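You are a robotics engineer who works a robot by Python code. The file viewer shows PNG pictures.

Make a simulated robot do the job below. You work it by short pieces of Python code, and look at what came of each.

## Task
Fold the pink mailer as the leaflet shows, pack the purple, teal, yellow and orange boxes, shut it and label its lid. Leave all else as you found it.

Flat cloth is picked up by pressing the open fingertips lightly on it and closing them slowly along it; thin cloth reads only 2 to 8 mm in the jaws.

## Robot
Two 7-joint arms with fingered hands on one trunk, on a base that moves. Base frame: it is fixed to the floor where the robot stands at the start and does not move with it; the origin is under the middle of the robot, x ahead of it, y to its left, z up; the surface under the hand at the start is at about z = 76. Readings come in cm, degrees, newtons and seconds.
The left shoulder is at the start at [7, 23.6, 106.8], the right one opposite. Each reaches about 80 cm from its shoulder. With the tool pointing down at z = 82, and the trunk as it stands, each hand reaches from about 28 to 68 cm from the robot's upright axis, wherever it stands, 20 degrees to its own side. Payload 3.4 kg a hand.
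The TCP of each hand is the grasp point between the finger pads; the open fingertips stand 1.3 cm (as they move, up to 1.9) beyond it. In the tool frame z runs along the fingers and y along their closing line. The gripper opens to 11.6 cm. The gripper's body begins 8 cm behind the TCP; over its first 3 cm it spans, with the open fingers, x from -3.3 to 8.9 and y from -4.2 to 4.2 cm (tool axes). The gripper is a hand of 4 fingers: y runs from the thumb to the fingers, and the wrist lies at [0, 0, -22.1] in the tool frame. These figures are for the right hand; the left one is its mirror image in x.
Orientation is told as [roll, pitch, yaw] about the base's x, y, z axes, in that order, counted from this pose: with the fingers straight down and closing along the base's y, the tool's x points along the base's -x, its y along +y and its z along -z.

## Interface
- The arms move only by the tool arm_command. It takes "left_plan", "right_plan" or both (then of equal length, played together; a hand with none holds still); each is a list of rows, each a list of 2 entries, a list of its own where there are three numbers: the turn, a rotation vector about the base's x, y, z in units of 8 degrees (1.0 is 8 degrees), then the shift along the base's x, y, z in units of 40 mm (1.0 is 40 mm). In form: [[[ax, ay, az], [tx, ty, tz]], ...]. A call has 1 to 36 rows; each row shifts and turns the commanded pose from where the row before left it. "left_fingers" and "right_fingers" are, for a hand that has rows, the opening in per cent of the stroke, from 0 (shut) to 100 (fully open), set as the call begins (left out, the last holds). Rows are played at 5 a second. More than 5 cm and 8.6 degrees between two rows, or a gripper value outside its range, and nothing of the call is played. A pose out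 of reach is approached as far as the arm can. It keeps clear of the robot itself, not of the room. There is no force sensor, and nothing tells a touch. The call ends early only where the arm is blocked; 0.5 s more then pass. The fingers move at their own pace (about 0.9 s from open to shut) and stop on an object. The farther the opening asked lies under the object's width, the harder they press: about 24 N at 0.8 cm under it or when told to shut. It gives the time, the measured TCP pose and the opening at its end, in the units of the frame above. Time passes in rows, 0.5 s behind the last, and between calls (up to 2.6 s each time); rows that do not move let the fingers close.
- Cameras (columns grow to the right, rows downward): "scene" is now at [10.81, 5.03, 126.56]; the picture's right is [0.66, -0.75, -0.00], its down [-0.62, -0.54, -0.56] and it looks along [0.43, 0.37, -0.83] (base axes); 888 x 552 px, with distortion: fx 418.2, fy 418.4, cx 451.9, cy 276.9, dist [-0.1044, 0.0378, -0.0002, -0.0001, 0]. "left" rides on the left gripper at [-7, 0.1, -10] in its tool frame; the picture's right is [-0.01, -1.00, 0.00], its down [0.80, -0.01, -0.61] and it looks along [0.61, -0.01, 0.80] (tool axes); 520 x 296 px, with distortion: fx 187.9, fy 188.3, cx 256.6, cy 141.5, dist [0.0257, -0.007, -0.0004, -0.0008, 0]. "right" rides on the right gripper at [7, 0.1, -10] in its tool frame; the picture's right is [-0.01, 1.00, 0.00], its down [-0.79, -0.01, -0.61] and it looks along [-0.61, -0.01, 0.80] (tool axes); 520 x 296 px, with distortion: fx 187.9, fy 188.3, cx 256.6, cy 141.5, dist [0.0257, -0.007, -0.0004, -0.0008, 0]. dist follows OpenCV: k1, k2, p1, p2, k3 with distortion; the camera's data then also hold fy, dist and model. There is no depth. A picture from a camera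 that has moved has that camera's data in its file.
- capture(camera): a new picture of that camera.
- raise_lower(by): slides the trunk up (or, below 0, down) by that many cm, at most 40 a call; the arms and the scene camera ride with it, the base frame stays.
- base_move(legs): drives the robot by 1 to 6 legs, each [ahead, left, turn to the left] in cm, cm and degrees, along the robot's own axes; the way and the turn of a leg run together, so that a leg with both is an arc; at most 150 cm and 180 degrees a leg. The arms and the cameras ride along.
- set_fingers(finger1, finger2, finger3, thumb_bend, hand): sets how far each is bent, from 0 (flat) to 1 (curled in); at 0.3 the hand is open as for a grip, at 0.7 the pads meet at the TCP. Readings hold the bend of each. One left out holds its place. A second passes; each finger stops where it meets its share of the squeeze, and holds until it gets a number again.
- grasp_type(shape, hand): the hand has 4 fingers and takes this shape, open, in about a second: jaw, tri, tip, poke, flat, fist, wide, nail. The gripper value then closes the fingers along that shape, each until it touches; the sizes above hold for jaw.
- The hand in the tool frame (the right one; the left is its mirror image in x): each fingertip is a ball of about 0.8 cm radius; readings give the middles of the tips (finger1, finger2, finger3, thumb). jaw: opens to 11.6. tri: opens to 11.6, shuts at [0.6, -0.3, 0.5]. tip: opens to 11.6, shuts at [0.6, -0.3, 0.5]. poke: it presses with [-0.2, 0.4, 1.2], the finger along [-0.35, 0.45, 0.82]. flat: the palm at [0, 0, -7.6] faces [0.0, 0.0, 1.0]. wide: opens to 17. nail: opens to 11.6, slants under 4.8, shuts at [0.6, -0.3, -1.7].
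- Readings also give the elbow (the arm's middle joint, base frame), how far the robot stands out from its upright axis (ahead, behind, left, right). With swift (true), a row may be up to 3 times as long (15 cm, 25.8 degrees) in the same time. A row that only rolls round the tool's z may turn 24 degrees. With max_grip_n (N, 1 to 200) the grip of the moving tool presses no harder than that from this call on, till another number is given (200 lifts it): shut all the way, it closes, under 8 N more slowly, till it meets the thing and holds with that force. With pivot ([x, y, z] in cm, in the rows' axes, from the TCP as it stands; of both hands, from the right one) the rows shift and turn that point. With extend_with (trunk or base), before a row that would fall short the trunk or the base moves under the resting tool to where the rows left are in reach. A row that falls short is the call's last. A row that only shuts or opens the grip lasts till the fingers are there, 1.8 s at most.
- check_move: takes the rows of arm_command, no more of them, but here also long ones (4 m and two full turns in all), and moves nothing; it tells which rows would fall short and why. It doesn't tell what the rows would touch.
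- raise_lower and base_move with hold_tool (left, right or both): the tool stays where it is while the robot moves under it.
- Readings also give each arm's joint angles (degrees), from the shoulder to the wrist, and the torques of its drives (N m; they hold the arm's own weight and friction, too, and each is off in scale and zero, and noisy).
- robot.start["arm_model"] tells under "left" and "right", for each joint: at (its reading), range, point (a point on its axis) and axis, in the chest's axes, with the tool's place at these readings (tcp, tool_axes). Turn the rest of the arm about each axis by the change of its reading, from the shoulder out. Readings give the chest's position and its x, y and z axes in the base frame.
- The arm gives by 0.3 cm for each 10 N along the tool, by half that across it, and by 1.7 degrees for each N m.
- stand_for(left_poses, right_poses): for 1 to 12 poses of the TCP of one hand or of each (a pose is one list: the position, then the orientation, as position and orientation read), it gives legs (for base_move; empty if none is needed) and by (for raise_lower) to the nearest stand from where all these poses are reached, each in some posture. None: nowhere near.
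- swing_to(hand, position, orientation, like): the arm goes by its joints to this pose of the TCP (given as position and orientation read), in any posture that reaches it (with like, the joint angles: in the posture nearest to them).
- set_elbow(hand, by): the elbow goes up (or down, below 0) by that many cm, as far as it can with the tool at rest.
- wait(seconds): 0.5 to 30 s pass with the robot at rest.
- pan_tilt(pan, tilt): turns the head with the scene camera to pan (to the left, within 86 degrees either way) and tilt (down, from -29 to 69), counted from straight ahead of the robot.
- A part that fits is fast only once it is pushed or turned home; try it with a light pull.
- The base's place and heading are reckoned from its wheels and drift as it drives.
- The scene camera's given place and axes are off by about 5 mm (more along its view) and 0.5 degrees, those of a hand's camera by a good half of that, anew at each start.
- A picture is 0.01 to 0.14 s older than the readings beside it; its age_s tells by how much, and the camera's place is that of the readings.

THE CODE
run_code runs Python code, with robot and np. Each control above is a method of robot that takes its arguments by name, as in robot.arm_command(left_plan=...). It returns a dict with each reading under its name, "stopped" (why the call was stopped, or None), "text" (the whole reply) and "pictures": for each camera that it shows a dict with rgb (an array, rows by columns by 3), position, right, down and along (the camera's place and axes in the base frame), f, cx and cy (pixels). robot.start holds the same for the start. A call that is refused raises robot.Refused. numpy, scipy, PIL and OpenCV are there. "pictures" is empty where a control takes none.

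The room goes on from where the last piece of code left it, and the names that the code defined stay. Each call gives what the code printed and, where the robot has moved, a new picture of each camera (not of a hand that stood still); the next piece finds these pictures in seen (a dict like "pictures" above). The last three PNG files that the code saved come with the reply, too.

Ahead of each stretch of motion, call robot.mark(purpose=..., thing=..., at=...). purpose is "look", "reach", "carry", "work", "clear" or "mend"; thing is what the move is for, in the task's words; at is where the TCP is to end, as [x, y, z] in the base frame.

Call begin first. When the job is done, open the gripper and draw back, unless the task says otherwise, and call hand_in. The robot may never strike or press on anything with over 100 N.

Request:
begin()

```text
The code runs in /workdir/runs/start0.
clock: 0.0
left_position: [33.27, 43.96, 90.17]
left_orientation: [0.0, 0.1, 0.0]
left_opening: 11.61
left_shape: jaw
left_bend: [0.3, 0.3, 0.3, 0.3]
left_fingertips: [[-1.92, 6.63, 0.54], [2.0, 6.57, 0.54], [1.94, -6.6, 0.46], [-1.86, -6.61, 0.51]]
left_joint angles: [-23.3, 71.0, 44.1, 121.1, 84.2, -115.4, 109.0]
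left_joint torques: [5.54, 8.15, 4.39, 1.32, -0.01, -0.01, -0.04]
left_elbow: [5.99, 50.31, 99.57]
right_position: [34.74, 1.19, 92.47]
right_orientation: [0.0, 0.0, 0.0]
right_opening: 11.59
right_shape: jaw
right_bend: [0.3, 0.3, 0.3, 0.3]
right_fingertips: [[1.91, 6.6, 0.52], [-1.91, 6.62, 0.49], [-1.88, -6.64, 0.45], [1.88, -6.57, 0.47]]
right_joint angles: [77.2, 11.8, -64.8, 110.2, 85.2, -115.2, 4.5]
right_joint torques: [10.62, -1.15, 5.51, 0.38, -0.01, -0.02, -0.05]
right_elbow: [34.0, -26.77, 101.52]
trunk travel left (down, up): [-57.5, 36.5]
robot x, y, heading: [0.02, 0.07, 0.1]
stands out: [42.8, 26.3, 56.9, 32.9]
chest position: [0.29, 0.29, 106.85]
chest axes: [[1.0, 0.0, -0.002], [0.0, 1.0, -0.0016], [0.002, 0.0016, 1.0]]
head pan, tilt: [41.0, 55.5]
at 0 s; pictures: scene, right, left
```

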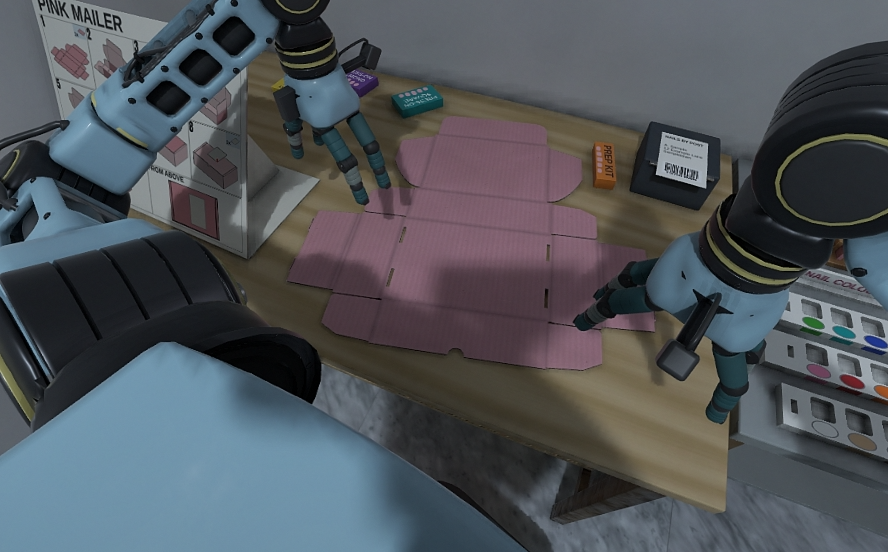

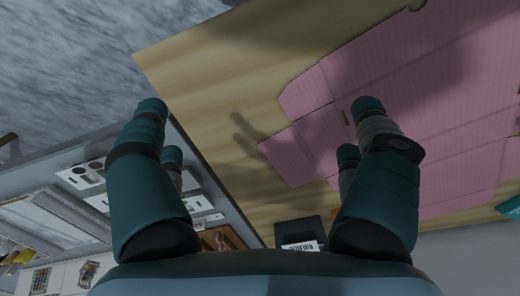

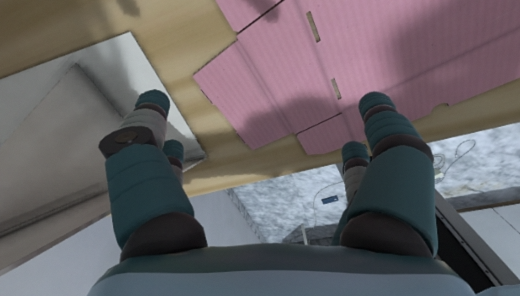

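```python
import cv2, numpy as np, os, json
from PIL import Image
print(os.getcwd(), os.listdir('.'))
st=robot.start
print(st.keys())
for k,v in st['pictures'].items():
    print(k,{a:(b if a!='rgb' else b.shape) for a,b in v.items()})
print(st['arm_model'])
im=st['pictures']['scene']['rgb']
def crop(im,x0,y0,x1,y1,s,name):
    c=im[y0:y1,x0:x1]
    c=cv2.resize(c,None,fx=s,fy=s,interpolation=cv2.INTER_CUBIC)
    Image.fromarray(c).save(name)
crop(im,20,0,340,270,4,'a.png')
crop(im,270,60,740,390,3,'b.png')
```

```text
/workdir/runs/start0 ['now.json', '.link', '.new', '.mark', '.shown', 'printed.txt', 'pics']
dict_keys(['stopped', 'text', 'clock', 'left_position', 'left_orientation', 'left_opening', 'left_shape', 'left_bend', 'left_fingertips', 'left_joint angles', 'left_joint torques', 'left_elbow', 'right_position', 'right_orientation', 'right_opening', 'right_shape', 'right_bend', 'right_fingertips', 'right_joint angles', 'right_joint torques', 'right_elbow', 'trunk travel left (down, up)', 'robot x, y, heading', 'stands out', 'chest position', 'chest axes', 'head pan, tilt', 'pictures', 'arm_model'])
scene {'position': array([ 10.81,   5.03, 126.56]), 'right': array([ 6.560e-01, -7.547e-01, -1.000e-04]), 'down': array([-0.6231, -0.5416, -0.5643]), 'along': array([ 0.4258,  0.3703, -0.8256]), 'f': 418.2, 'cx': 451.9, 'cy': 276.9, 'fy': 418.4, 'dist': array([-1.044e-01,  3.780e-02, -2.000e-04, -1.000e-04,  0.000e+00]), 'model': 'radial', 'age_s': 0.119, 'rgb': (552, 888, 3)}
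right {'position': array([ 27.86,   1.23, 102.44]), 'right': array([ 0.009 ,  1.    , -0.0019]), 'down': array([ 0.794 , -0.006 ,  0.6079]), 'along': array([ 0.6077, -0.007 , -0.794 ]), 'f': 187.9, 'cx': 256.6, 'cy': 141.5, 'fy': 188.3, 'dist': array([ 0.0257, -0.007 , -0.0004, -0.0008,  0.    ]), 'model': 'radial', 'age_s': 0.132, 'rgb': (296, 520, 3)}
left {'position': array([ 40.24,  44.02, 100.1 ]), 'right': array([ 1.14e-02, -1.00e+00,  8.00e-04]), 'down': array([-0.7937, -0.0086,  0.6083]), 'along': array([-0.6082, -0.0077, -0.7938]), 'f': 187.9, 'cx': 256.6, 'cy': 141.5, 'fy': 188.3, 'dist': array([ 0.0257, -0.007 , -0.0004, -0.0008,  0.    ]), 'model': 'radial', 'age_s': 0.121, 'rgb': (296, 520, 3)}
{'left': {'at': [-23.28, 71.0, 44.1, 121.13, 84.22, -115.38, 109.04], 'range': [[-66.0, 170.0], [-23.0, 147.0], [-147.0, 147.0], [2.0, 144.0], [-164.0, 164.0], [-115.0, 115.0], [-172.0, 172.0]], 'point': [[6.78, 16.75, 0.05], [6.78, 23.44, 0.06], [5.73, 31.2, -2.38], [5.92, 49.96, -7.16], [15.25, 49.75, -3.23], [32.85, 43.65, 5.65], [32.87, 43.66, 0.15]], 'axis': [[0.0, -1.0, -0.0016], [0.9194, 0.0006, -0.3933], [0.128, -0.946, 0.2978], [0.3728, -0.2323, -0.8983], [-0.8529, 0.2956, -0.4304], [-0.3262, -0.9453, -0.0029], [-0.0029, -0.0021, 1.0]], 'slides': [False, False, False, False, False, False, False], 'tcp': [32.91, 43.69, -16.49], 'tool_axes': [[-1.0, -0.0001, -0.0029], [-0.0001, 1.0, 0.0021], [0.0029, 0.0021, -1.0]]}, 'right': {'at': [77.21, 11.79, -64.82, 110.2, 85.18, -115.21, 4.45], 'range': [[-66.0, 170.0], [-23.0, 147.0], [-147.0, 147.0], [2.0, 144.0], [-164.0, 164.0], [-115.0, 115.0], [-172.0, 172.0]], 'point': [[6.78, -17.09, 0.0], [6.78, -23.78, -0.01], [14.62, -25.45, -1.78], [33.69, -26.82, -4.82], [35.82, -17.74, -0.88], [34.32, 0.86, 7.93], [34.34, 0.87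, 2.43]], 'axis': [[0.0, -1.0, -0.0016], [-0.2194, 0.0015, -0.9756], [0.9551, -0.2039, -0.2151], [0.1138, -0.4179, 0.9013], [-0.0728, 0.9013, 0.4271], [0.9969, 0.0787, 0.0039], [0.0038, 0.0015, -1.0]], 'slides': [False, False, False, False, False, False, False], 'tcp': [34.4, 0.9, -14.21], 'tool_axes': [[-1.0, -0.001, -0.0038], [-0.001, 1.0, 0.0015], [0.0038, 0.0015, -1.0]]}}
at 0 s; pictures: a.png, b.png
```

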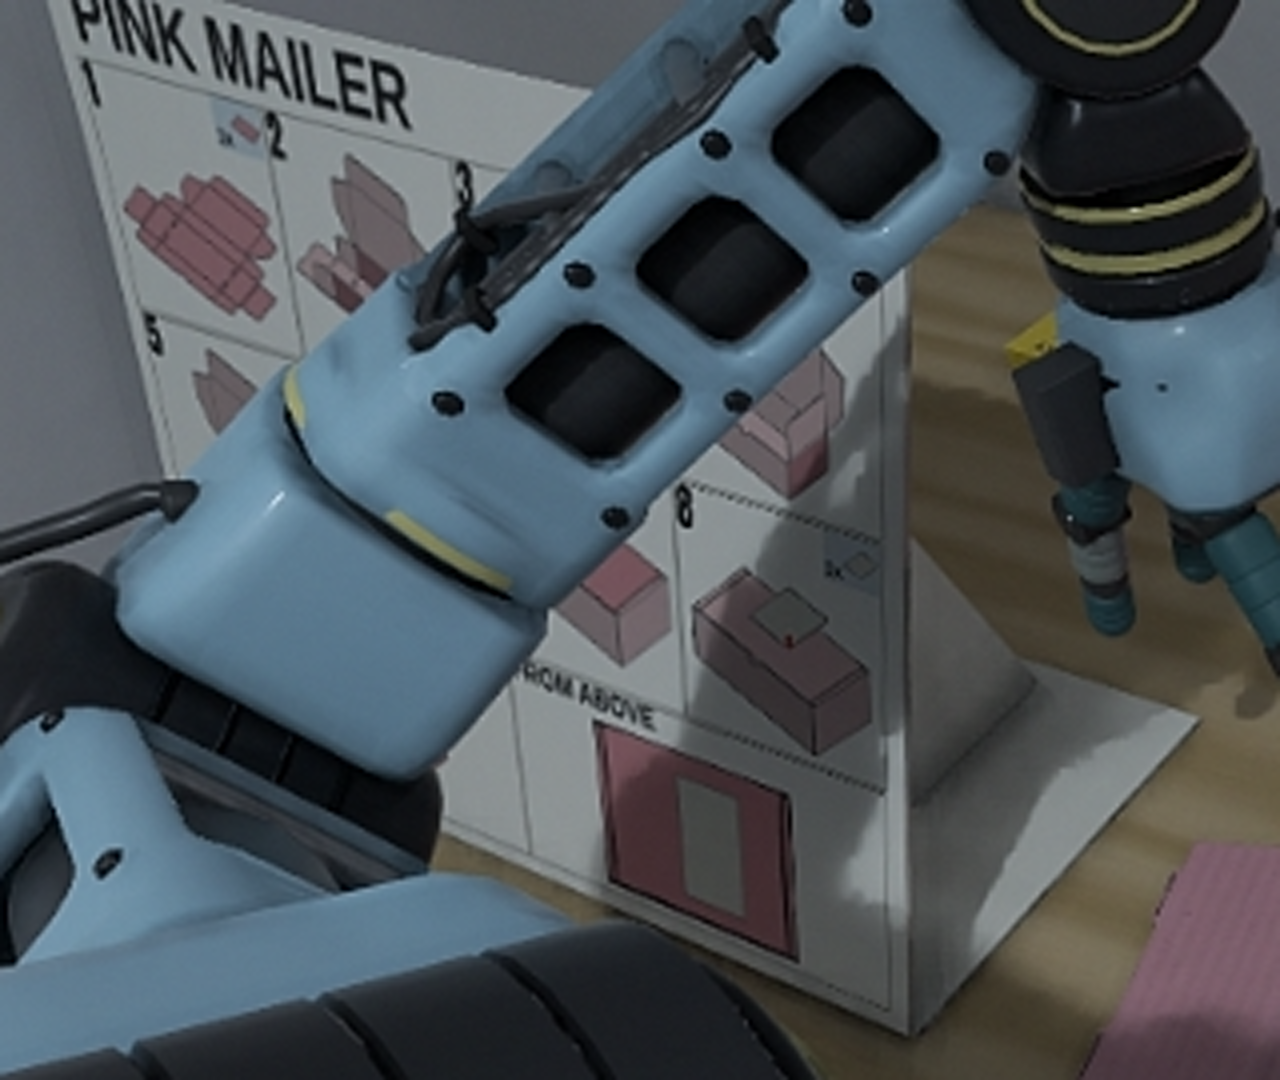

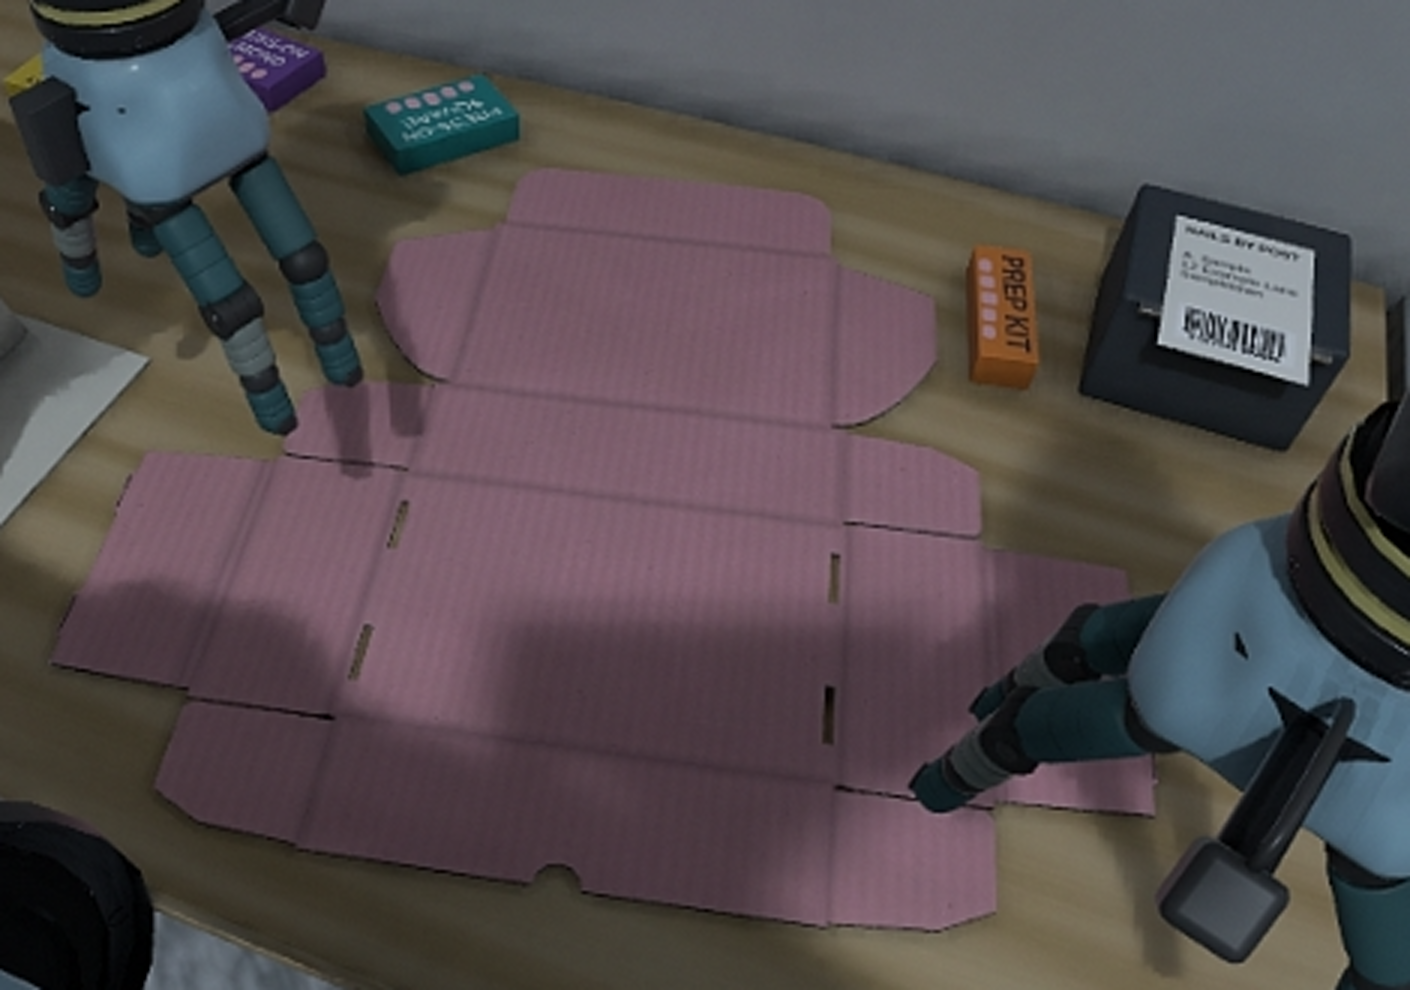

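```python
from scipy.spatial.transform import Rotation as Rot
from scipy.optimize import least_squares
np.set_printoptions(precision=2,suppress=True,linewidth=150)
def Kof(p): return np.array([[p['f'],0,p['cx']],[0,p.get('fy',p['f']),p['cy']],[0,0,1.]])
def Rof(p): return np.array([p['right'],p['down'],p['along']],float)
def ray(p,uv):
    uv=np.array(uv,float).reshape(-1,1,2)
    n=cv2.undistortPointsIter(uv,Kof(p),np.array(p['dist'],float),None,None,(cv2.TERM_CRITERIA_COUNT|cv2.TERM_CRITERIA_EPS,50,1e-9)).reshape(-1,2)
    d=np.c_[n,np.ones(len(n))]@Rof(p)
    return d/np.linalg.norm(d,axis=1,keepdims=True)
def onz(p,uv,z):
    d=ray(p,uv); o=np.array(p['position'],float)
    t=(z-o[2])/d[:,2]
    r=o+d*t[:,None]
    return r if len(r)>1 else r[0]
def proj(p,P):
    P=np.array(P,float).reshape(-1,3)
    c=(P-np.array(p['position']))@Rof(p).T
    uv,_=cv2.projectPoints(c,np.zeros(3),np.zeros(3),Kof(p),np.array(p['dist'],float))
    return uv.reshape(-1,2)
def tri(obs):
    A=np.zeros((3,3));b=np.zeros(3)
    for p,uv in obs:
        d=ray(p,uv)[0];M=np.eye(3)-np.outer(d,d);A+=M;b+=M@np.array(p['position'])
    X=np.linalg.solve(A,b)
    return X,[np.linalg.norm(proj(p,X)[0]-uv) for p,uv in obs]
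P0=st['pictures']
def bpx(x,y): return (270+(x+0.5)/3-0.5,60+(y+0.5)/3-0.5)
pts={'base_FL':(333,716),'base_FR':(836,788),'base_BR':(843,522),'base_BL':(409,468),'lidhinge_L':(437,385),'lidhinge_R':(836,427),'lidend_L':(503,226),'lidend_R':(832,258),
'front_L':(297,846),'front_R':(830,926),'Lin_F':(52,663),'Lin_B':(145,453),'Rin_F':(1154,815),'Rin_B':(1126,569),'tuck_L':(535,168),'tuck_R':(812,192)}
for k,v in pts.items(): print(k,onz(P0['scene'],bpx(*v),76))
for k in ['left','right']:
    crop(P0[k]['rgb'],0,0,520,296,3,k+'.png')
```

```text
base_FL [27.47 32.92 76.  ]
base_FR [39.87 12.77 76.  ]
base_BR [53.44 21.32 76.  ]
base_BL [41.11 41.31 76.  ]
lidhinge_L [46.75 44.64 76.  ]
lidhinge_R [59.08 25.47 76.  ]
lidend_L [60.13 51.65 76.  ]
lidend_R [71.53 33.87 76.  ]
front_L [21.73 29.22 76.  ]
front_R [34.11  9.21 76.  ]
Lin_F [20.38 45.66 76.  ]
Lin_B [32.33 53.31 76.  ]
Rin_F [48.32  0.72 76.  ]
Rin_B [60.71  8.27 76.  ]
tuck_L [66.26 54.29 76.  ]
tuck_R [76.51 38.7  76.  ]
at 0 s; pictures: left.png, right.png
```

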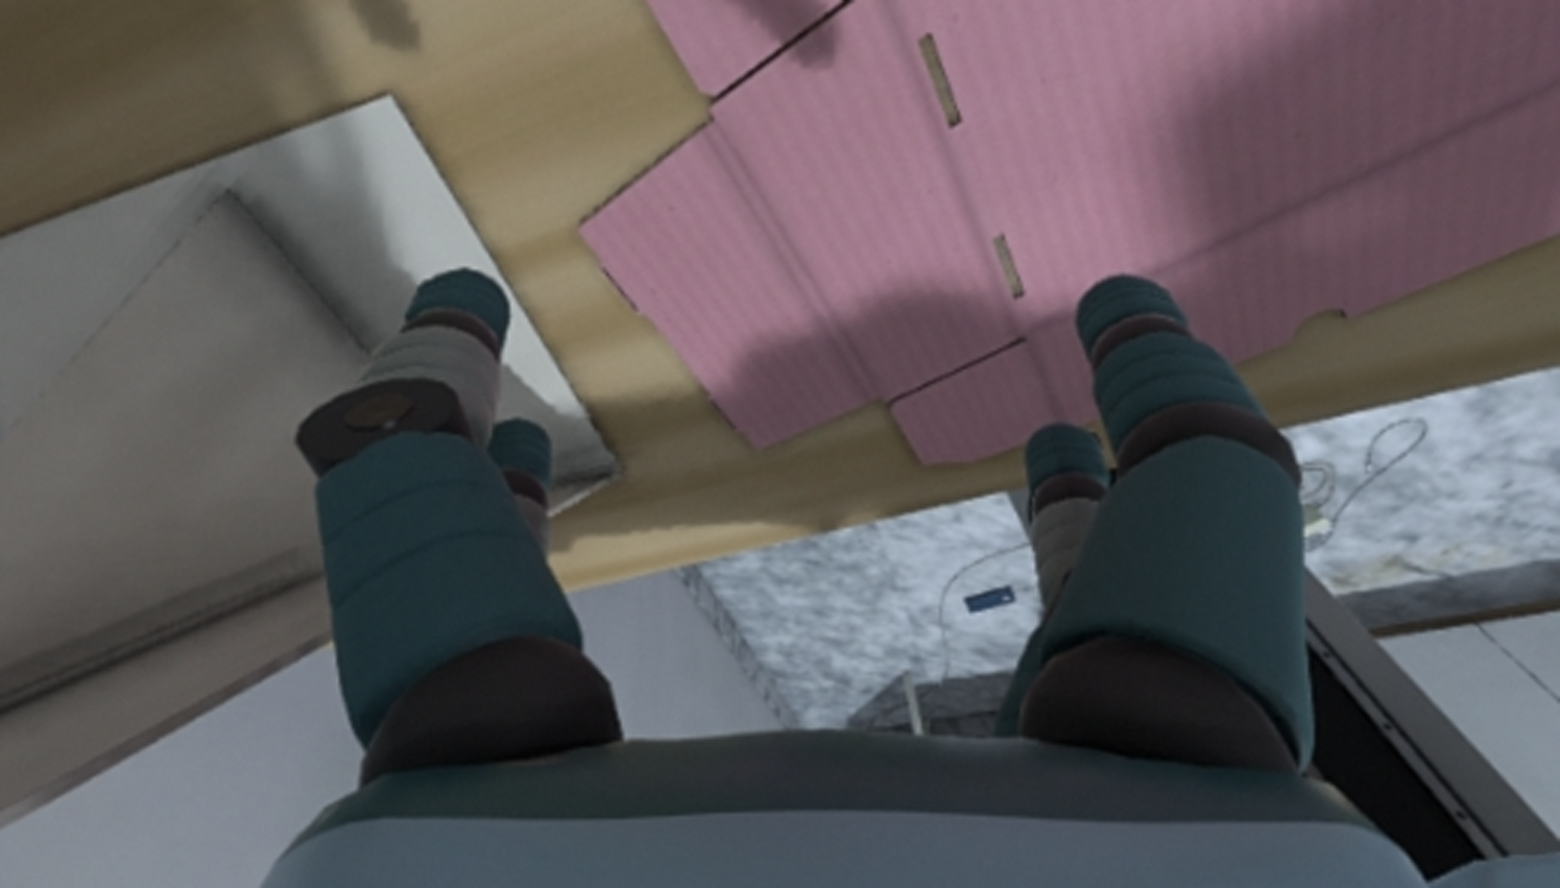

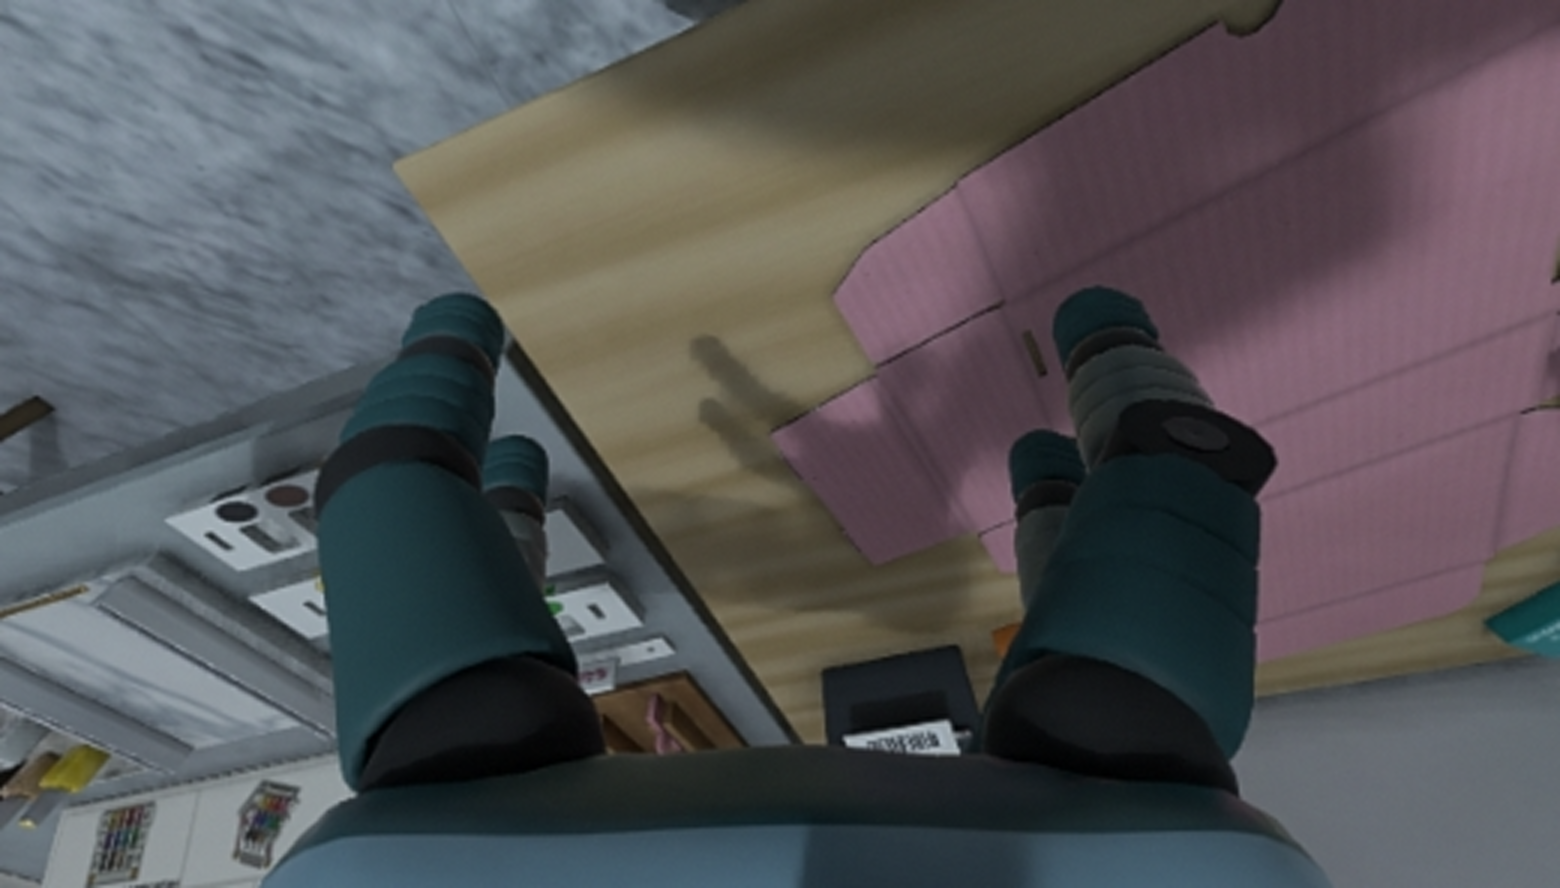

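```python
def h3(x,y): return ((x+0.5)/3-0.5,(y+0.5)/3-0.5)
S=P0['scene'];L=P0['left'];Rr=P0['right']
print('base_FL',tri([(S,bpx(333,716)),(L,h3(1025,340))]))
print('Lin_F',tri([(S,bpx(52,663)),(L,h3(762,448))]))
print('Lin_B',tri([(S,bpx(145,453)),(L,h3(580,228))]))
print('base_FR',tri([(S,bpx(836,788)),(Rr,h3(1003,303))]))
print('Rin_F',tri([(S,bpx(1154,815)),(Rr,h3(772,432))]))
print('Rin_B',tri([(S,bpx(1126,569)),(Rr,h3(875,565))]))
print('tablecorner',tri([(S,(724,512)),(Rr,h3(394,163))]))
print('notch',tri([(L,h3(1345,315)),(Rr,h3(1222,22)),(S,bpx(582,890))]))
for uv in [(330,365),(440,415),(560,455),(724,512),(730,158),(380,75),(250,258),(318,180)]:
    print(uv,onz(S,uv,76))
def ortho(p,z,x0,x1,y0,y1,s=12,Rm=np.eye(2),o=(0,0),grid=5):
    # rows: x from x1 (top) to x0, cols: y from y1 (left) to y0
    xs=np.arange(x1,x0,-1/s);ys=np.arange(y1,y0,-1/s)
    X,Y=np.meshgrid(xs,ys,indexing='ij')
    XY=np.stack([X.ravel(),Y.ravel()],1)@Rm.T+np.array(o)
    P=np.c_[XY,np.full(len(XY),z)]
    c=(P-np.array(p['position']))@Rof(p).T
    xn=c[:,0]/c[:,2];yn=c[:,1]/c[:,2];r2=xn**2+yn**2
    k1,k2,p1,p2,k3=p['dist']
    f=1+k1*r2+k2*r2**2
    xd=xn*f+2*p1*xn*yn+p2*(r2+2*xn**2);yd=yn*f+p1*(r2+2*yn**2)+2*p2*xn*yn
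    u=p['f']*xd+p['cx'];v=p['fy']*yd+p['cy']
    bad=(c[:,2]<=0)|(r2>3.5);u[bad]=-10
    im=cv2.remap(p['rgb'],u.reshape(X.shape).astype('f4'),v.reshape(X.shape).astype('f4'),cv2.INTER_CUBIC)
    if grid:
        for x in np.arange(np.ceil(x0/grid)*grid,x1,grid):
            r=int(round((x1-x)*s));cv2.line(im,(0,r),(12,r),(255,255,0),1);cv2.putText(im,'%g'%x,(14,r+4),0,0.4,(255,255,0),1)
            for y in np.arange(np.ceil(y0/grid)*grid,y1,grid):
                cv2.circle(im,(int(round((y1-y)*s)),r),1,(255,255,0),-1)
        for y in np.arange(np.ceil(y0/grid)*grid,y1,grid):
            cc=int(round((y1-y)*s));cv2.putText(im,'%g'%y,(cc-8,12),0,0.4,(255,255,0),1)
    return im
a=np.radians(31.9);Rm=np.array([[np.cos(a),-np.sin(a)],[np.sin(a),np.cos(a)]])
Image.fromarray(ortho(S,76,-35,50,-55,70,10,Rm,(40.5,27.1))).save('a.png')
```

```text
base_FL (array([27.36, 32.24, 76.92]), [np.float64(1.8414610063998784), np.float64(1.9944957651315425)])
Lin_F (array([20.44, 44.56, 76.78]), [np.float64(3.1741121403702266), np.float64(2.701569397889901)])
Lin_B (array([32.15, 52.05, 76.83]), [np.float64(2.686502903492298), np.float64(3.424275812143531)])
base_FR (array([40.5 , 12.96, 75.33]), [np.float64(1.6149772188003353), np.float64(1.5129444368859728)])
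Rin_F (array([44.9 ,  1.11, 80.65]), [np.float64(0.21510506112419517), np.float64(0.23195797160036175)])
Rin_B (array([59.91,  8.23, 76.8 ]), [np.float64(0.14894444598490972), np.float64(0.058678259465970384)])
tablecorner (array([ 34.47, -17.23,  72.46]), [np.float64(0.75724470395514), np.float64(0.5994579868412491)])
notch (array([28.72, 18.04, 76.42]), [np.float64(1.6674915056522657), np.float64(5.275849913378147), np.float64(3.4956130836637054)])
(330, 365) [16.1  30.56 76.  ]
(440, 415) [20.73 15.56 76.  ]
(560, 455) [26.26  1.91 76.  ]
(724, 512) [ 32.86 -15.71  76.  ]
(730, 158) [93.09  5.4  76.  ]
(380, 75) [68.08 76.47 76.  ]
(250, 258) [19.05 53.62 76.  ]
(318, 180) [37.01 59.27 76.  ]
at 0 s; pictures: a.png
```

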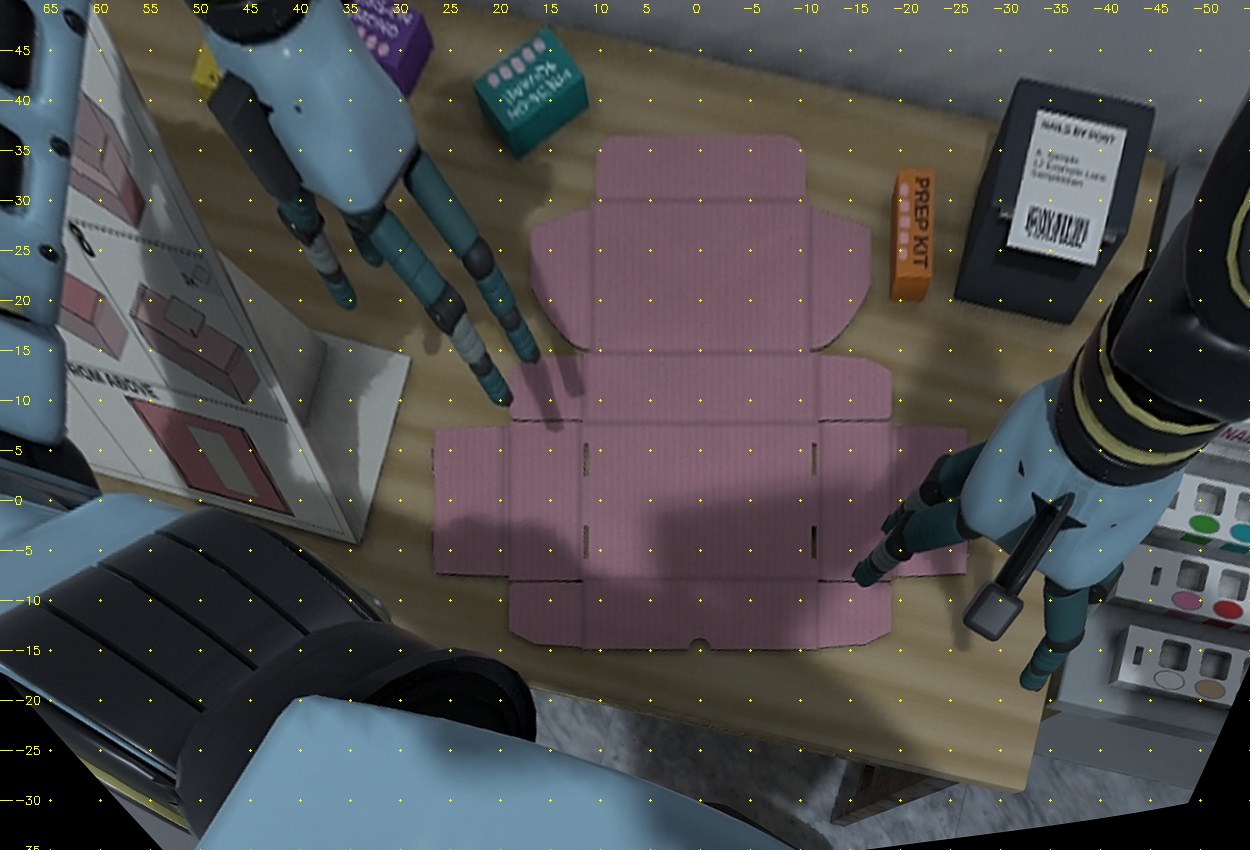

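```python
AM=st['arm_model']
def fk(side,q,chest=None,axes=None):
    m=AM[side];R=np.eye(3);t=np.zeros(3);pts=[]
    for i in range(7):
        p=np.array(m['point'][i]);ax=np.array(m['axis'][i]);ax=ax/np.linalg.norm(ax)
        pts.append(R@p+t)
        Ri=Rot.from_rotvec(ax*np.radians(q[i]-m['at'][i])).as_matrix()
        t=R@(p-Ri@p)+t;R=R@Ri
    tcp=R@np.array(m['tcp'])+t;T=R@np.array(m['tool_axes']).T
    pts=np.array(pts)
    if chest is not None:
        A=np.array(axes).T
        return A@tcp+chest,A@T,pts@A.T+chest
    return tcp,T,pts
print(fk('left',st['left_joint angles'],np.array(st['chest position']),st['chest axes']))
r=robot.check_move(left_plan=[[[0,0,0],[2,-4,0]]])
print(r)
r=robot.stand_for(left_poses=[[40,27,78,0,0,32]],right_poses=[[45,10,78,0,0,32]])
print(r)
help(robot)
```

```text
(array([33.16, 43.97, 90.21]), array([[-1., -0.,  0.],
       [-0.,  1.,  0.],
       [-0.,  0., -1.]]), array([[  7.07,  17.04, 106.86],
       [  7.07,  23.73, 106.86],
       [  6.01,  31.49, 104.41],
       [  6.19,  50.24,  99.6 ],
       [ 15.53,  50.04, 103.51],
       [ 33.16,  43.96, 112.35],
       [ 33.16,  43.97, 106.85]]))
{'stopped': None, 'text': 'every row is in reach\nleft fingertips at the last pose, as now bent (base frame): [[43.1, 34.5, 89.6], [39.3, 34.5, 89.6], [39.3, 21.3, 89.6], [43.1, 21.3, 89.6]]', 'every row is in reach': '', 'left fingertips at the last pose, as now bent (base frame)': [[43.1, 34.5, 89.6], [39.3, 34.5, 89.6], [39.3, 21.3, 89.6], [43.1, 21.3, 89.6]], 'pictures': {}}
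{'stopped': None, 'text': 'legs: [[0.0, 7.5, 0.0]]\nby: 0.0', 'legs': [[0.0, 7.5, 0.0]], 'by': 0.0, 'pictures': {}}
Help on Robot in module __main__ object:

class Robot(builtins.object)
 |  Methods defined here:
 |
 |  __getattr__(self, name)
 |
 |  __init__(self)
 |      Initialize self.  See help(type(self)) for accurate signature.
 |
 |  ----------------------------------------------------------------------
 |  Data descriptors defined here:
 |
 |  __dict__
 |      dictionary for instance variables
 |
 |  __weakref__
 |      list of weak references to the object
 |
 |  ----------------------------------------------------------------------
 |  Data and other attributes defined here:
 |
 |  Refused = <class '__main__.Refused'>
at 0 s; pictures: scene
```

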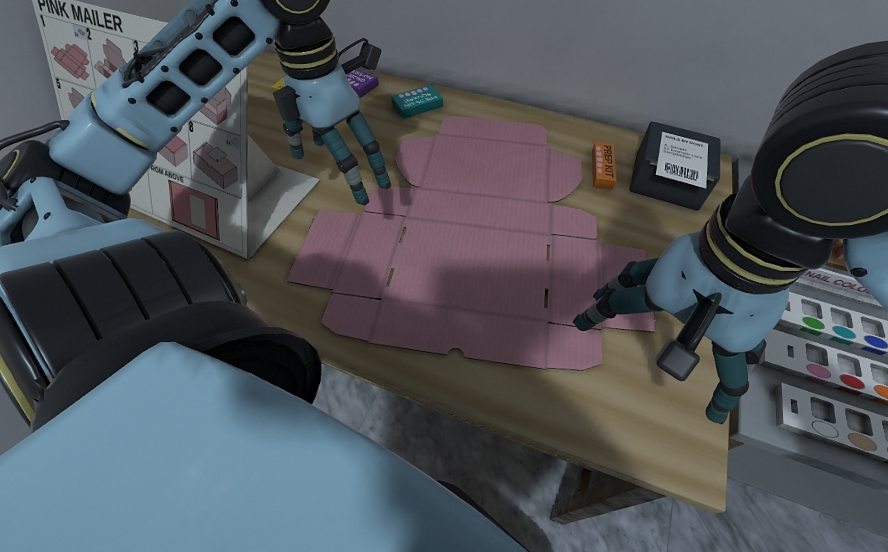

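```python
for uv in [(248,258),(132,208),(190,235),(318,180),(278,168)]:
    print(uv,onz(S,uv,76.3))
print('stand corner',tri([(S,(318,180)),(L,h3(390,95))]))
print('stand corner2',tri([(S,(248,258)),(L,h3(622,468))]))
print('strut foot',tri([(S,(278,169)),(L,h3(228,188))]))
# lean of the board: right edge lies in the vertical plane through the stand's right side
A0=onz(S,(248,258),76.3);B0=onz(S,(132,208),76.3)
e=(B0-A0);e/=np.linalg.norm(e);n=np.array([e[1],-e[0],0]);print(e,n)
o=np.array(S['position'])
for uv in [(247,200),(247,130),(247,68)]:
    d=ray(S,uv)[0];t=((A0-o)@e)/(d@e);X=o+t*d;print(uv,X,(X-A0)@n,X[2]-76.3)
def Rtool(rpy): return Rot.from_euler('xyz',rpy,degrees=True).as_matrix()@np.diag([-1.,1,-1])
def rpy_of(T): return Rot.from_matrix(T@np.diag([-1.,1,-1])).as_euler('xyz',degrees=True)
def Rz(d): return Rot.from_euler('z',d,degrees=True).as_matrix()
def ik(side,pos,T,chest,head,q0,w=0.002):
    axes=Rz(head).T
    lo,hi=np.array(AM[side]['range']).T
    q0=np.clip(q0,lo+0.01,hi-0.01)
    def f(q):
        p,R,_=fk(side,q,chest,axes)
        return np.r_[p-pos,Rot.from_matrix(R@T.T).as_rotvec()*20,w*(q-q0)]
    s=least_squares(f,q0,bounds=(lo,hi))
    p,R,pts=fk(side,s.x,chest,axes)
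    return s.x,np.linalg.norm(s.fun[:6]),pts
for dz in (0,12,20):
    q,err,pts=ik('left',np.array(st['left_position']),Rtool([0,0,0]),np.array([0.3,0.3,106.85+dz]),32,np.array(st['left_joint angles']))
    print(dz,q,err,pts[3])
```

```text
(248, 258) [18.79 53.58 76.3 ]
(132, 208) [11.09 79.26 76.3 ]
(190, 235) [14.98 65.19 76.3 ]
(318, 180) [36.85 58.94 76.3 ]
(278, 168) [34.07 67.27 76.3 ]
stand corner (array([36.73, 57.92, 76.77]), [np.float64(2.574651078450837), np.float64(4.010106931772733)])
stand corner2 (array([18.87, 52.42, 76.82]), [np.float64(3.645953763902724), np.float64(3.2041402067529274)])
strut foot (array([33.55, 65.33, 77.08]), [np.float64(2.9991624751216412), np.float64(4.924385564695409)])
[-0.29  0.96  0.  ] [0.96 0.29 0.  ]
(247, 200) [23.29 54.93 84.48] 4.691957189250194 8.177378807137941
(247, 130) [28.06 56.36 93.05] 9.679760923747377 16.751810205062824
(247, 68) [31.72 57.46 99.82] 13.497040926745537 23.519729237831783
0 [  69.3    35.31  -51.6    90.28   71.74 -115.    103.19] 0.003950887578037048 [  5.5   47.68 100.29]
12 [-66.   147.    44.38  91.48 112.43 -58.69 102.12] 0.4568914477918893 [  5.95  47.03 126.87]
20 [  34.58   20.55  -30.73   83.79   33.97 -104.82   84.94] 0.002220646463448907 [  3.58  39.73 106.85]
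at 0 s; pictures: none, as the robot has not moved
```

```python
def show(r,keys=None):
    for k,v in r.items():
        if k in('pictures','text'): continue
        if keys is None or any(s in k for s in keys): print(k,v)
robot.mark(purpose='reach',thing='pink mailer',at=[33.3,44.0,90.2])
r=robot.base_move(legs=[[0,0,31.8]],hold_tool='both')
show(r)
```

```text
stopped None
clock 5.0
left_position [33.41, 43.83, 90.1]
left_orientation [-0.2, -0.1, 0.1]
left_opening 11.61
left_shape jaw
left_bend [0.3, 0.3, 0.3, 0.3]
left_fingertips [[-1.92, 6.63, 0.54], [2.0, 6.57, 0.54], [1.94, -6.6, 0.46], [-1.86, -6.61, 0.51]]
left_joint angles [-53.0, 146.0, 47.9, 90.7, 121.3, -72.9, 99.0]
left_joint torques [14.04, 1.66, 4.39, -3.06, -0.01, 0.03, -0.02]
left_elbow [3.61, 45.9, 119.58]
right_position [34.79, 0.98, 92.45]
right_orientation [0.1, 0.1, 0.3]
right_opening 11.59
right_shape jaw
right_bend [0.3, 0.3, 0.3, 0.3]
right_fingertips [[1.91, 6.6, 0.52], [-1.91, 6.62, 0.49], [-1.88, -6.64, 0.45], [1.88, -6.57, 0.47]]
right_joint angles [67.8, 54.2, -49.3, 140.8, 99.1, -113.7, 25.4]
right_joint torques [8.65, 0.52, 4.17, -0.94, 0.1, -0.07, 0.06]
right_elbow [43.85, -24.94, 102.13]
trunk travel left (down, up) [-57.6, 36.4]
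robot x, y, heading [-0.26, -0.27, 31.5]
stands out [60.2, 26.3, 44.9, 51.7]
chest position [0.19, 0.09, 106.84]
chest axes [[0.8508, 0.5255, -0.0026], [-0.5255, 0.8508, 0.0001], [0.0023, 0.0013, 1.0]]
head pan, tilt [41.0, 55.5]
at 5 s; pictures: scene
```

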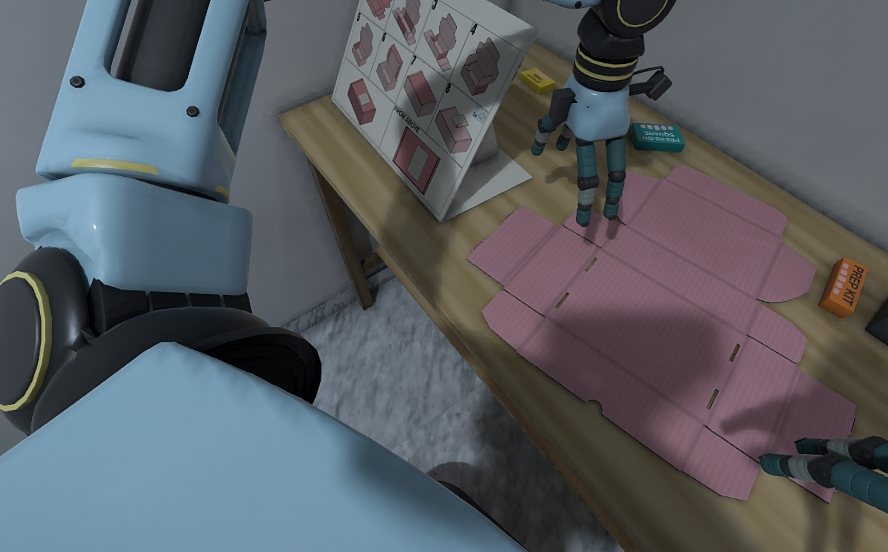

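```python
S1=seen['scene']
robot.mark(purpose='look',thing='leaflet',at=[33.4,43.8,90.1])
r=robot.pan_tilt(pan=48,tilt=36)
S2=robot.capture(camera='scene')['pictures']['scene']
print({a:b for a,b in S2.items() if a!='rgb'})
```

```text
{'position': array([  6.15,  11.69, 129.47]), 'right': array([ 0.98, -0.18, -0.  ]), 'down': array([-0.11, -0.58, -0.81]), 'along': array([ 0.14,  0.8 , -0.59]), 'f': 418.2, 'cx': 451.9, 'cy': 276.9, 'fy': 418.4, 'dist': array([-0.1 ,  0.04, -0.  , -0.  ,  0.  ]), 'model': 'radial', 'age_s': 0.125}
at 6 s; pictures: scene
```

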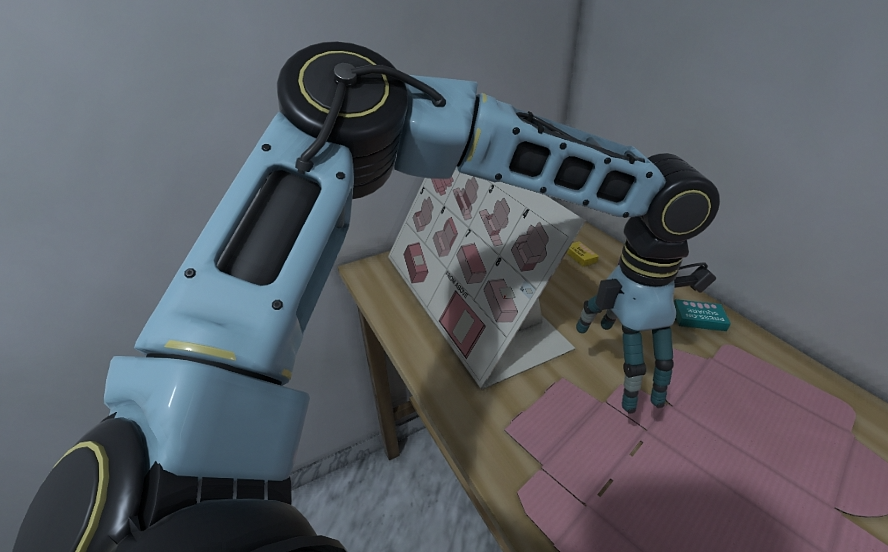

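```python
def planeview(p,O,ex,ey,w,h,s):
    # O top-left, ex to the right, ey down
    X,Y=np.meshgrid(np.arange(0,w,1/s),np.arange(0,h,1/s))
    P=O+X.ravel()[:,None]*ex+Y.ravel()[:,None]*ey
    c=(P-np.array(p['position']))@Rof(p).T
    xn=c[:,0]/c[:,2];yn=c[:,1]/c[:,2];r2=xn**2+yn**2
    k1,k2,p1,p2,k3=p['dist'];f=1+k1*r2+k2*r2**2
    u=p['f']*xn*f+p['cx'];v=p['fy']*yn*f+p['cy']
    return cv2.remap(p['rgb'],u.reshape(X.shape).astype('f4'),v.reshape(X.shape).astype('f4'),cv2.INTER_LANCZOS4)
A1=onz(S2,(481,388),76.3);B1=onz(S2,(388,254),76.3);print(A1,B1,np.linalg.norm(B1-A1))
print(tri([(S2,(481,388)),(S1,(442,221)),(S,(248,258))]))
print('top right',tri([(S2,(585,220)),(S1,(536,28))]))
e=(B1-A1)/np.linalg.norm(B1-A1);n=np.array([e[1],-e[0],0]);up=n*np.sin(np.radians(30))+np.array([0,0,np.cos(np.radians(30))])
caps=[robot.capture(camera='scene')['pictures']['scene'] for i in range(6)]
Sa=dict(caps[0]);Sa['rgb']=np.mean([c['rgb'] for c in caps],0).astype('u1')
O=A1+e*42+up*36
for nm,p in (('a.png',Sa),('b.png',S1)):
    im=planeview(p,O,-e,-up,44,38,32)
    im=np.clip(im.astype(float)*1.6,0,255).astype('u1')
    Image.fromarray(im).save(nm)
```

```text
[18.22 53.09 76.3 ] [ 5.89 95.04 76.3 ] 43.722548331802095
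(array([18.45, 53.04, 76.75]), [np.float64(2.388905568817807), np.float64(1.011519216831229), np.float64(1.8146973074589818)])
top right (array([ 29.57,  52.19, 105.73]), [np.float64(0.5059934382149541), np.float64(0.5995200096009599)])
at 6 s; pictures: a.png, b.png
```

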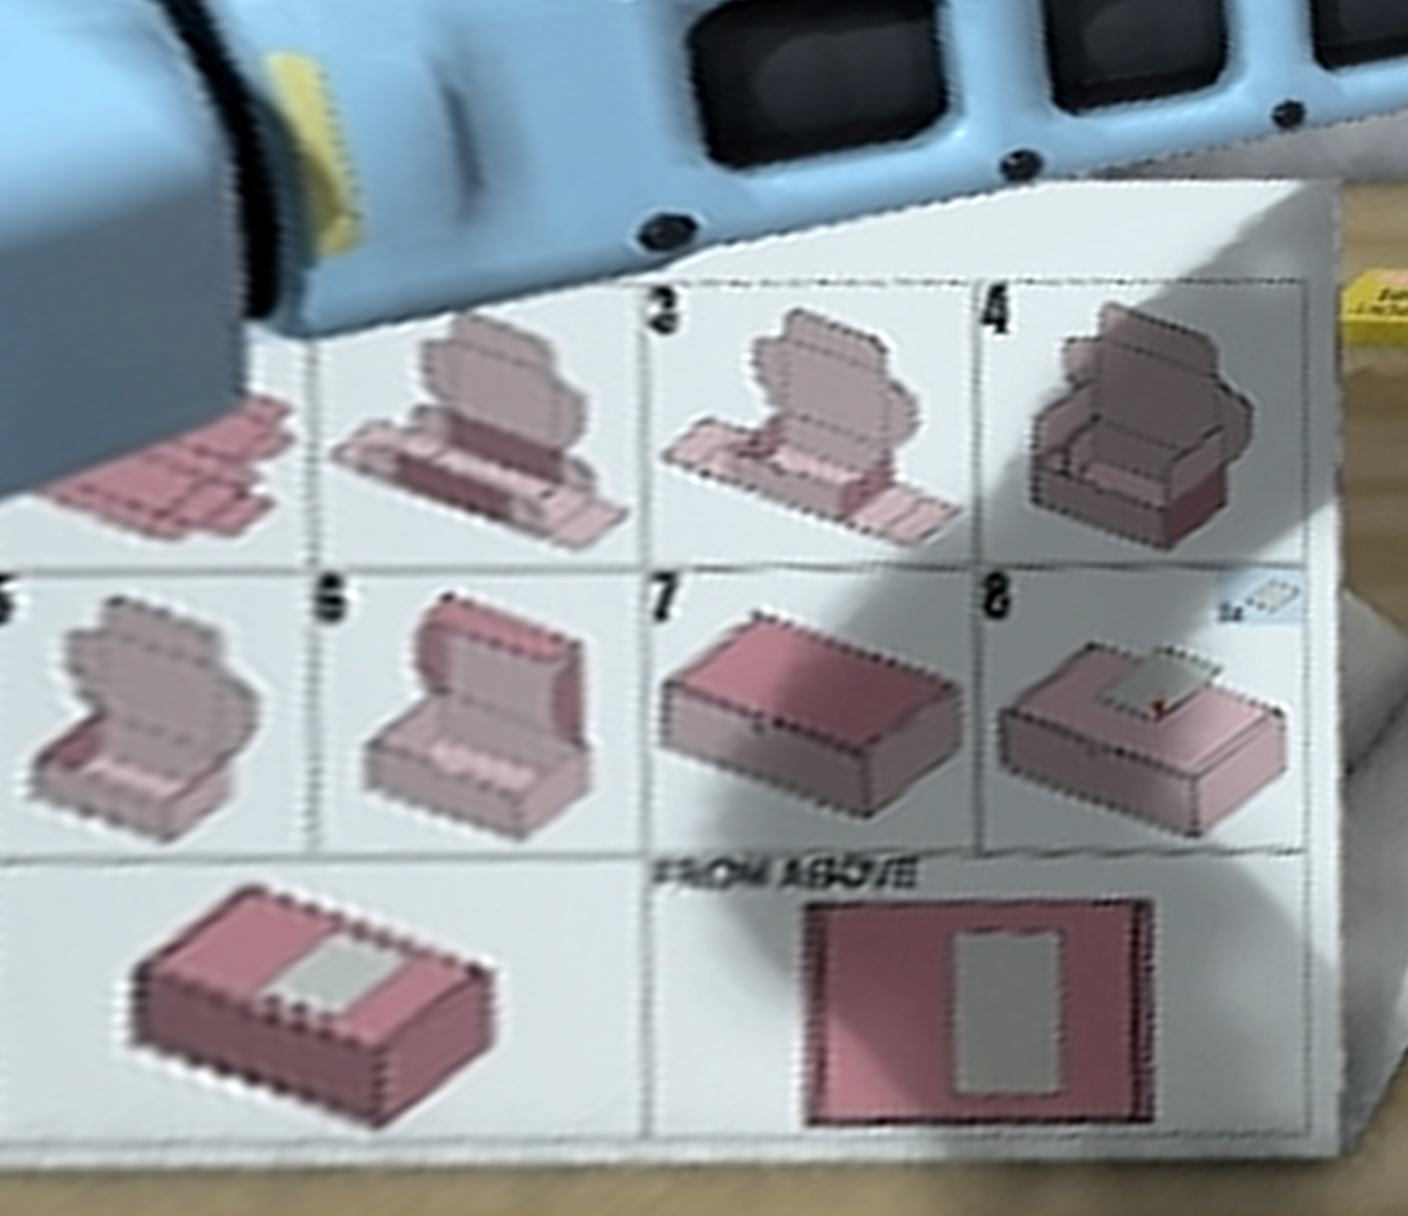

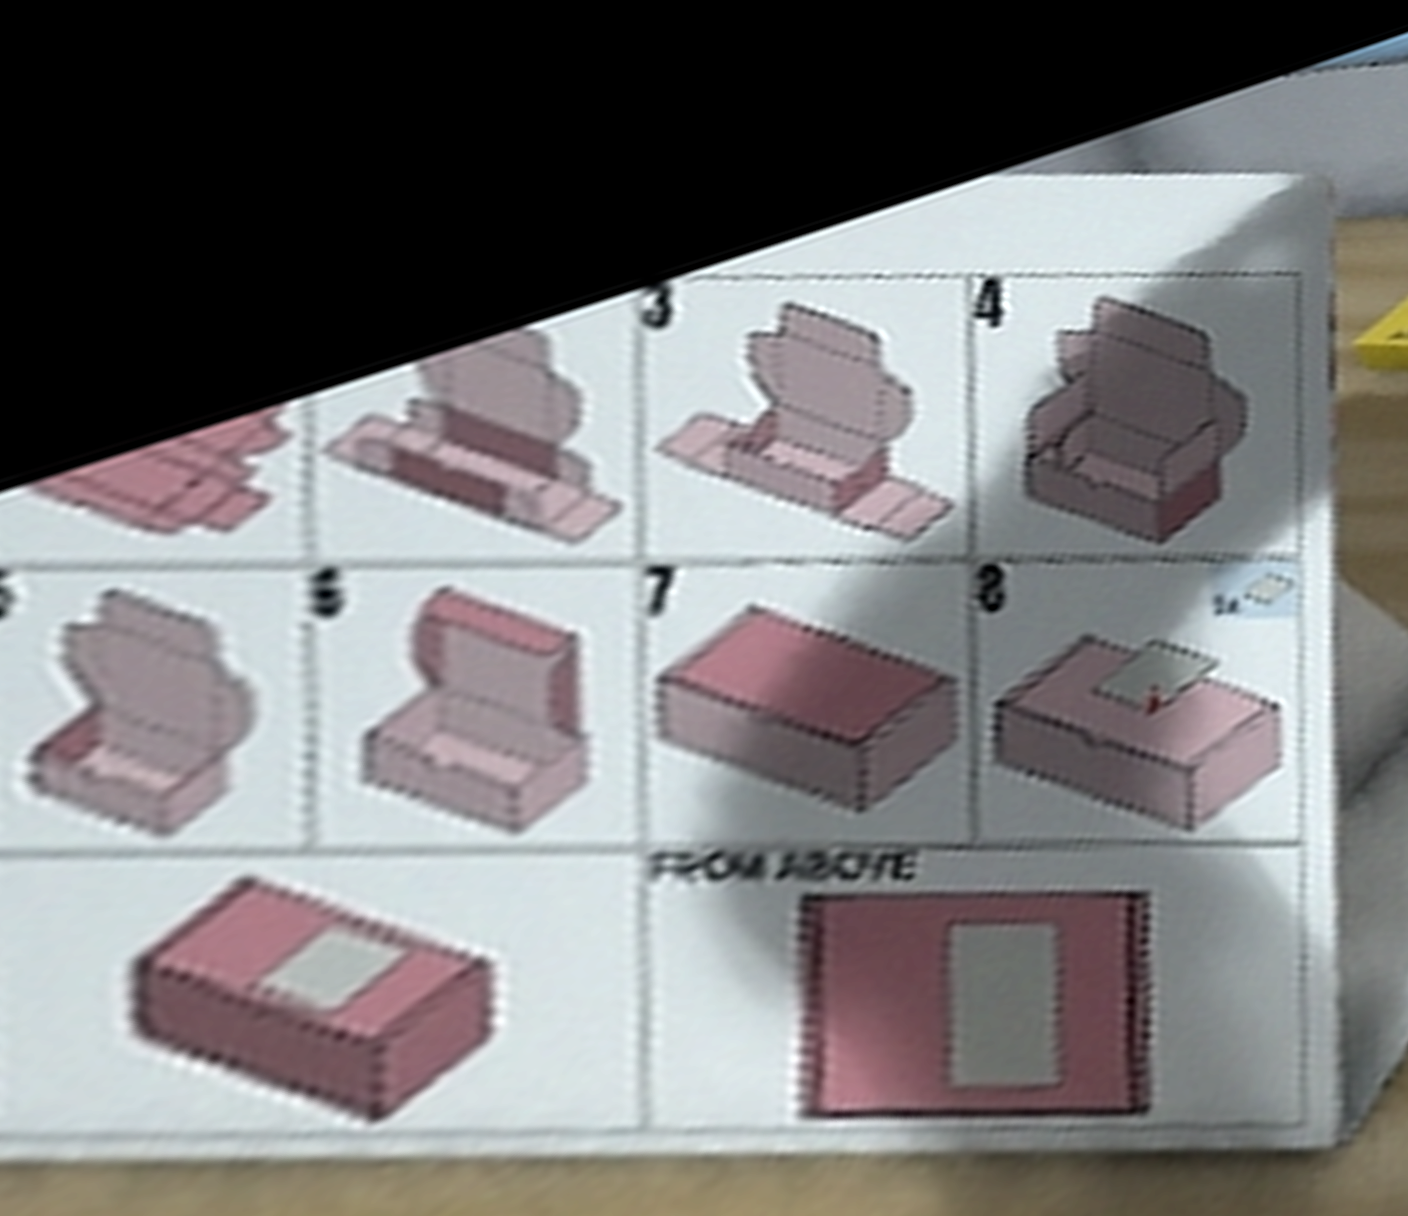

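```python
robot.mark(purpose='look',thing='pink mailer',at=[33.4,43.8,90.1])
r=robot.pan_tilt(pan=0,tilt=50)
def cap(c,n=4):
    cs=[robot.capture(camera=c)['pictures'][c] for i in range(n)]
    p=dict(cs[0]);p['rgb']=np.mean([k['rgb'] for k in cs],0).round().astype('u1');return p
S3=cap('scene')
Image.fromarray(ortho(S3,76.5,-22,52,-45,55,14,Rm,(40.5,27.1))).save('a.png')
```

```text
at 8 s; pictures: scene, a.png
```

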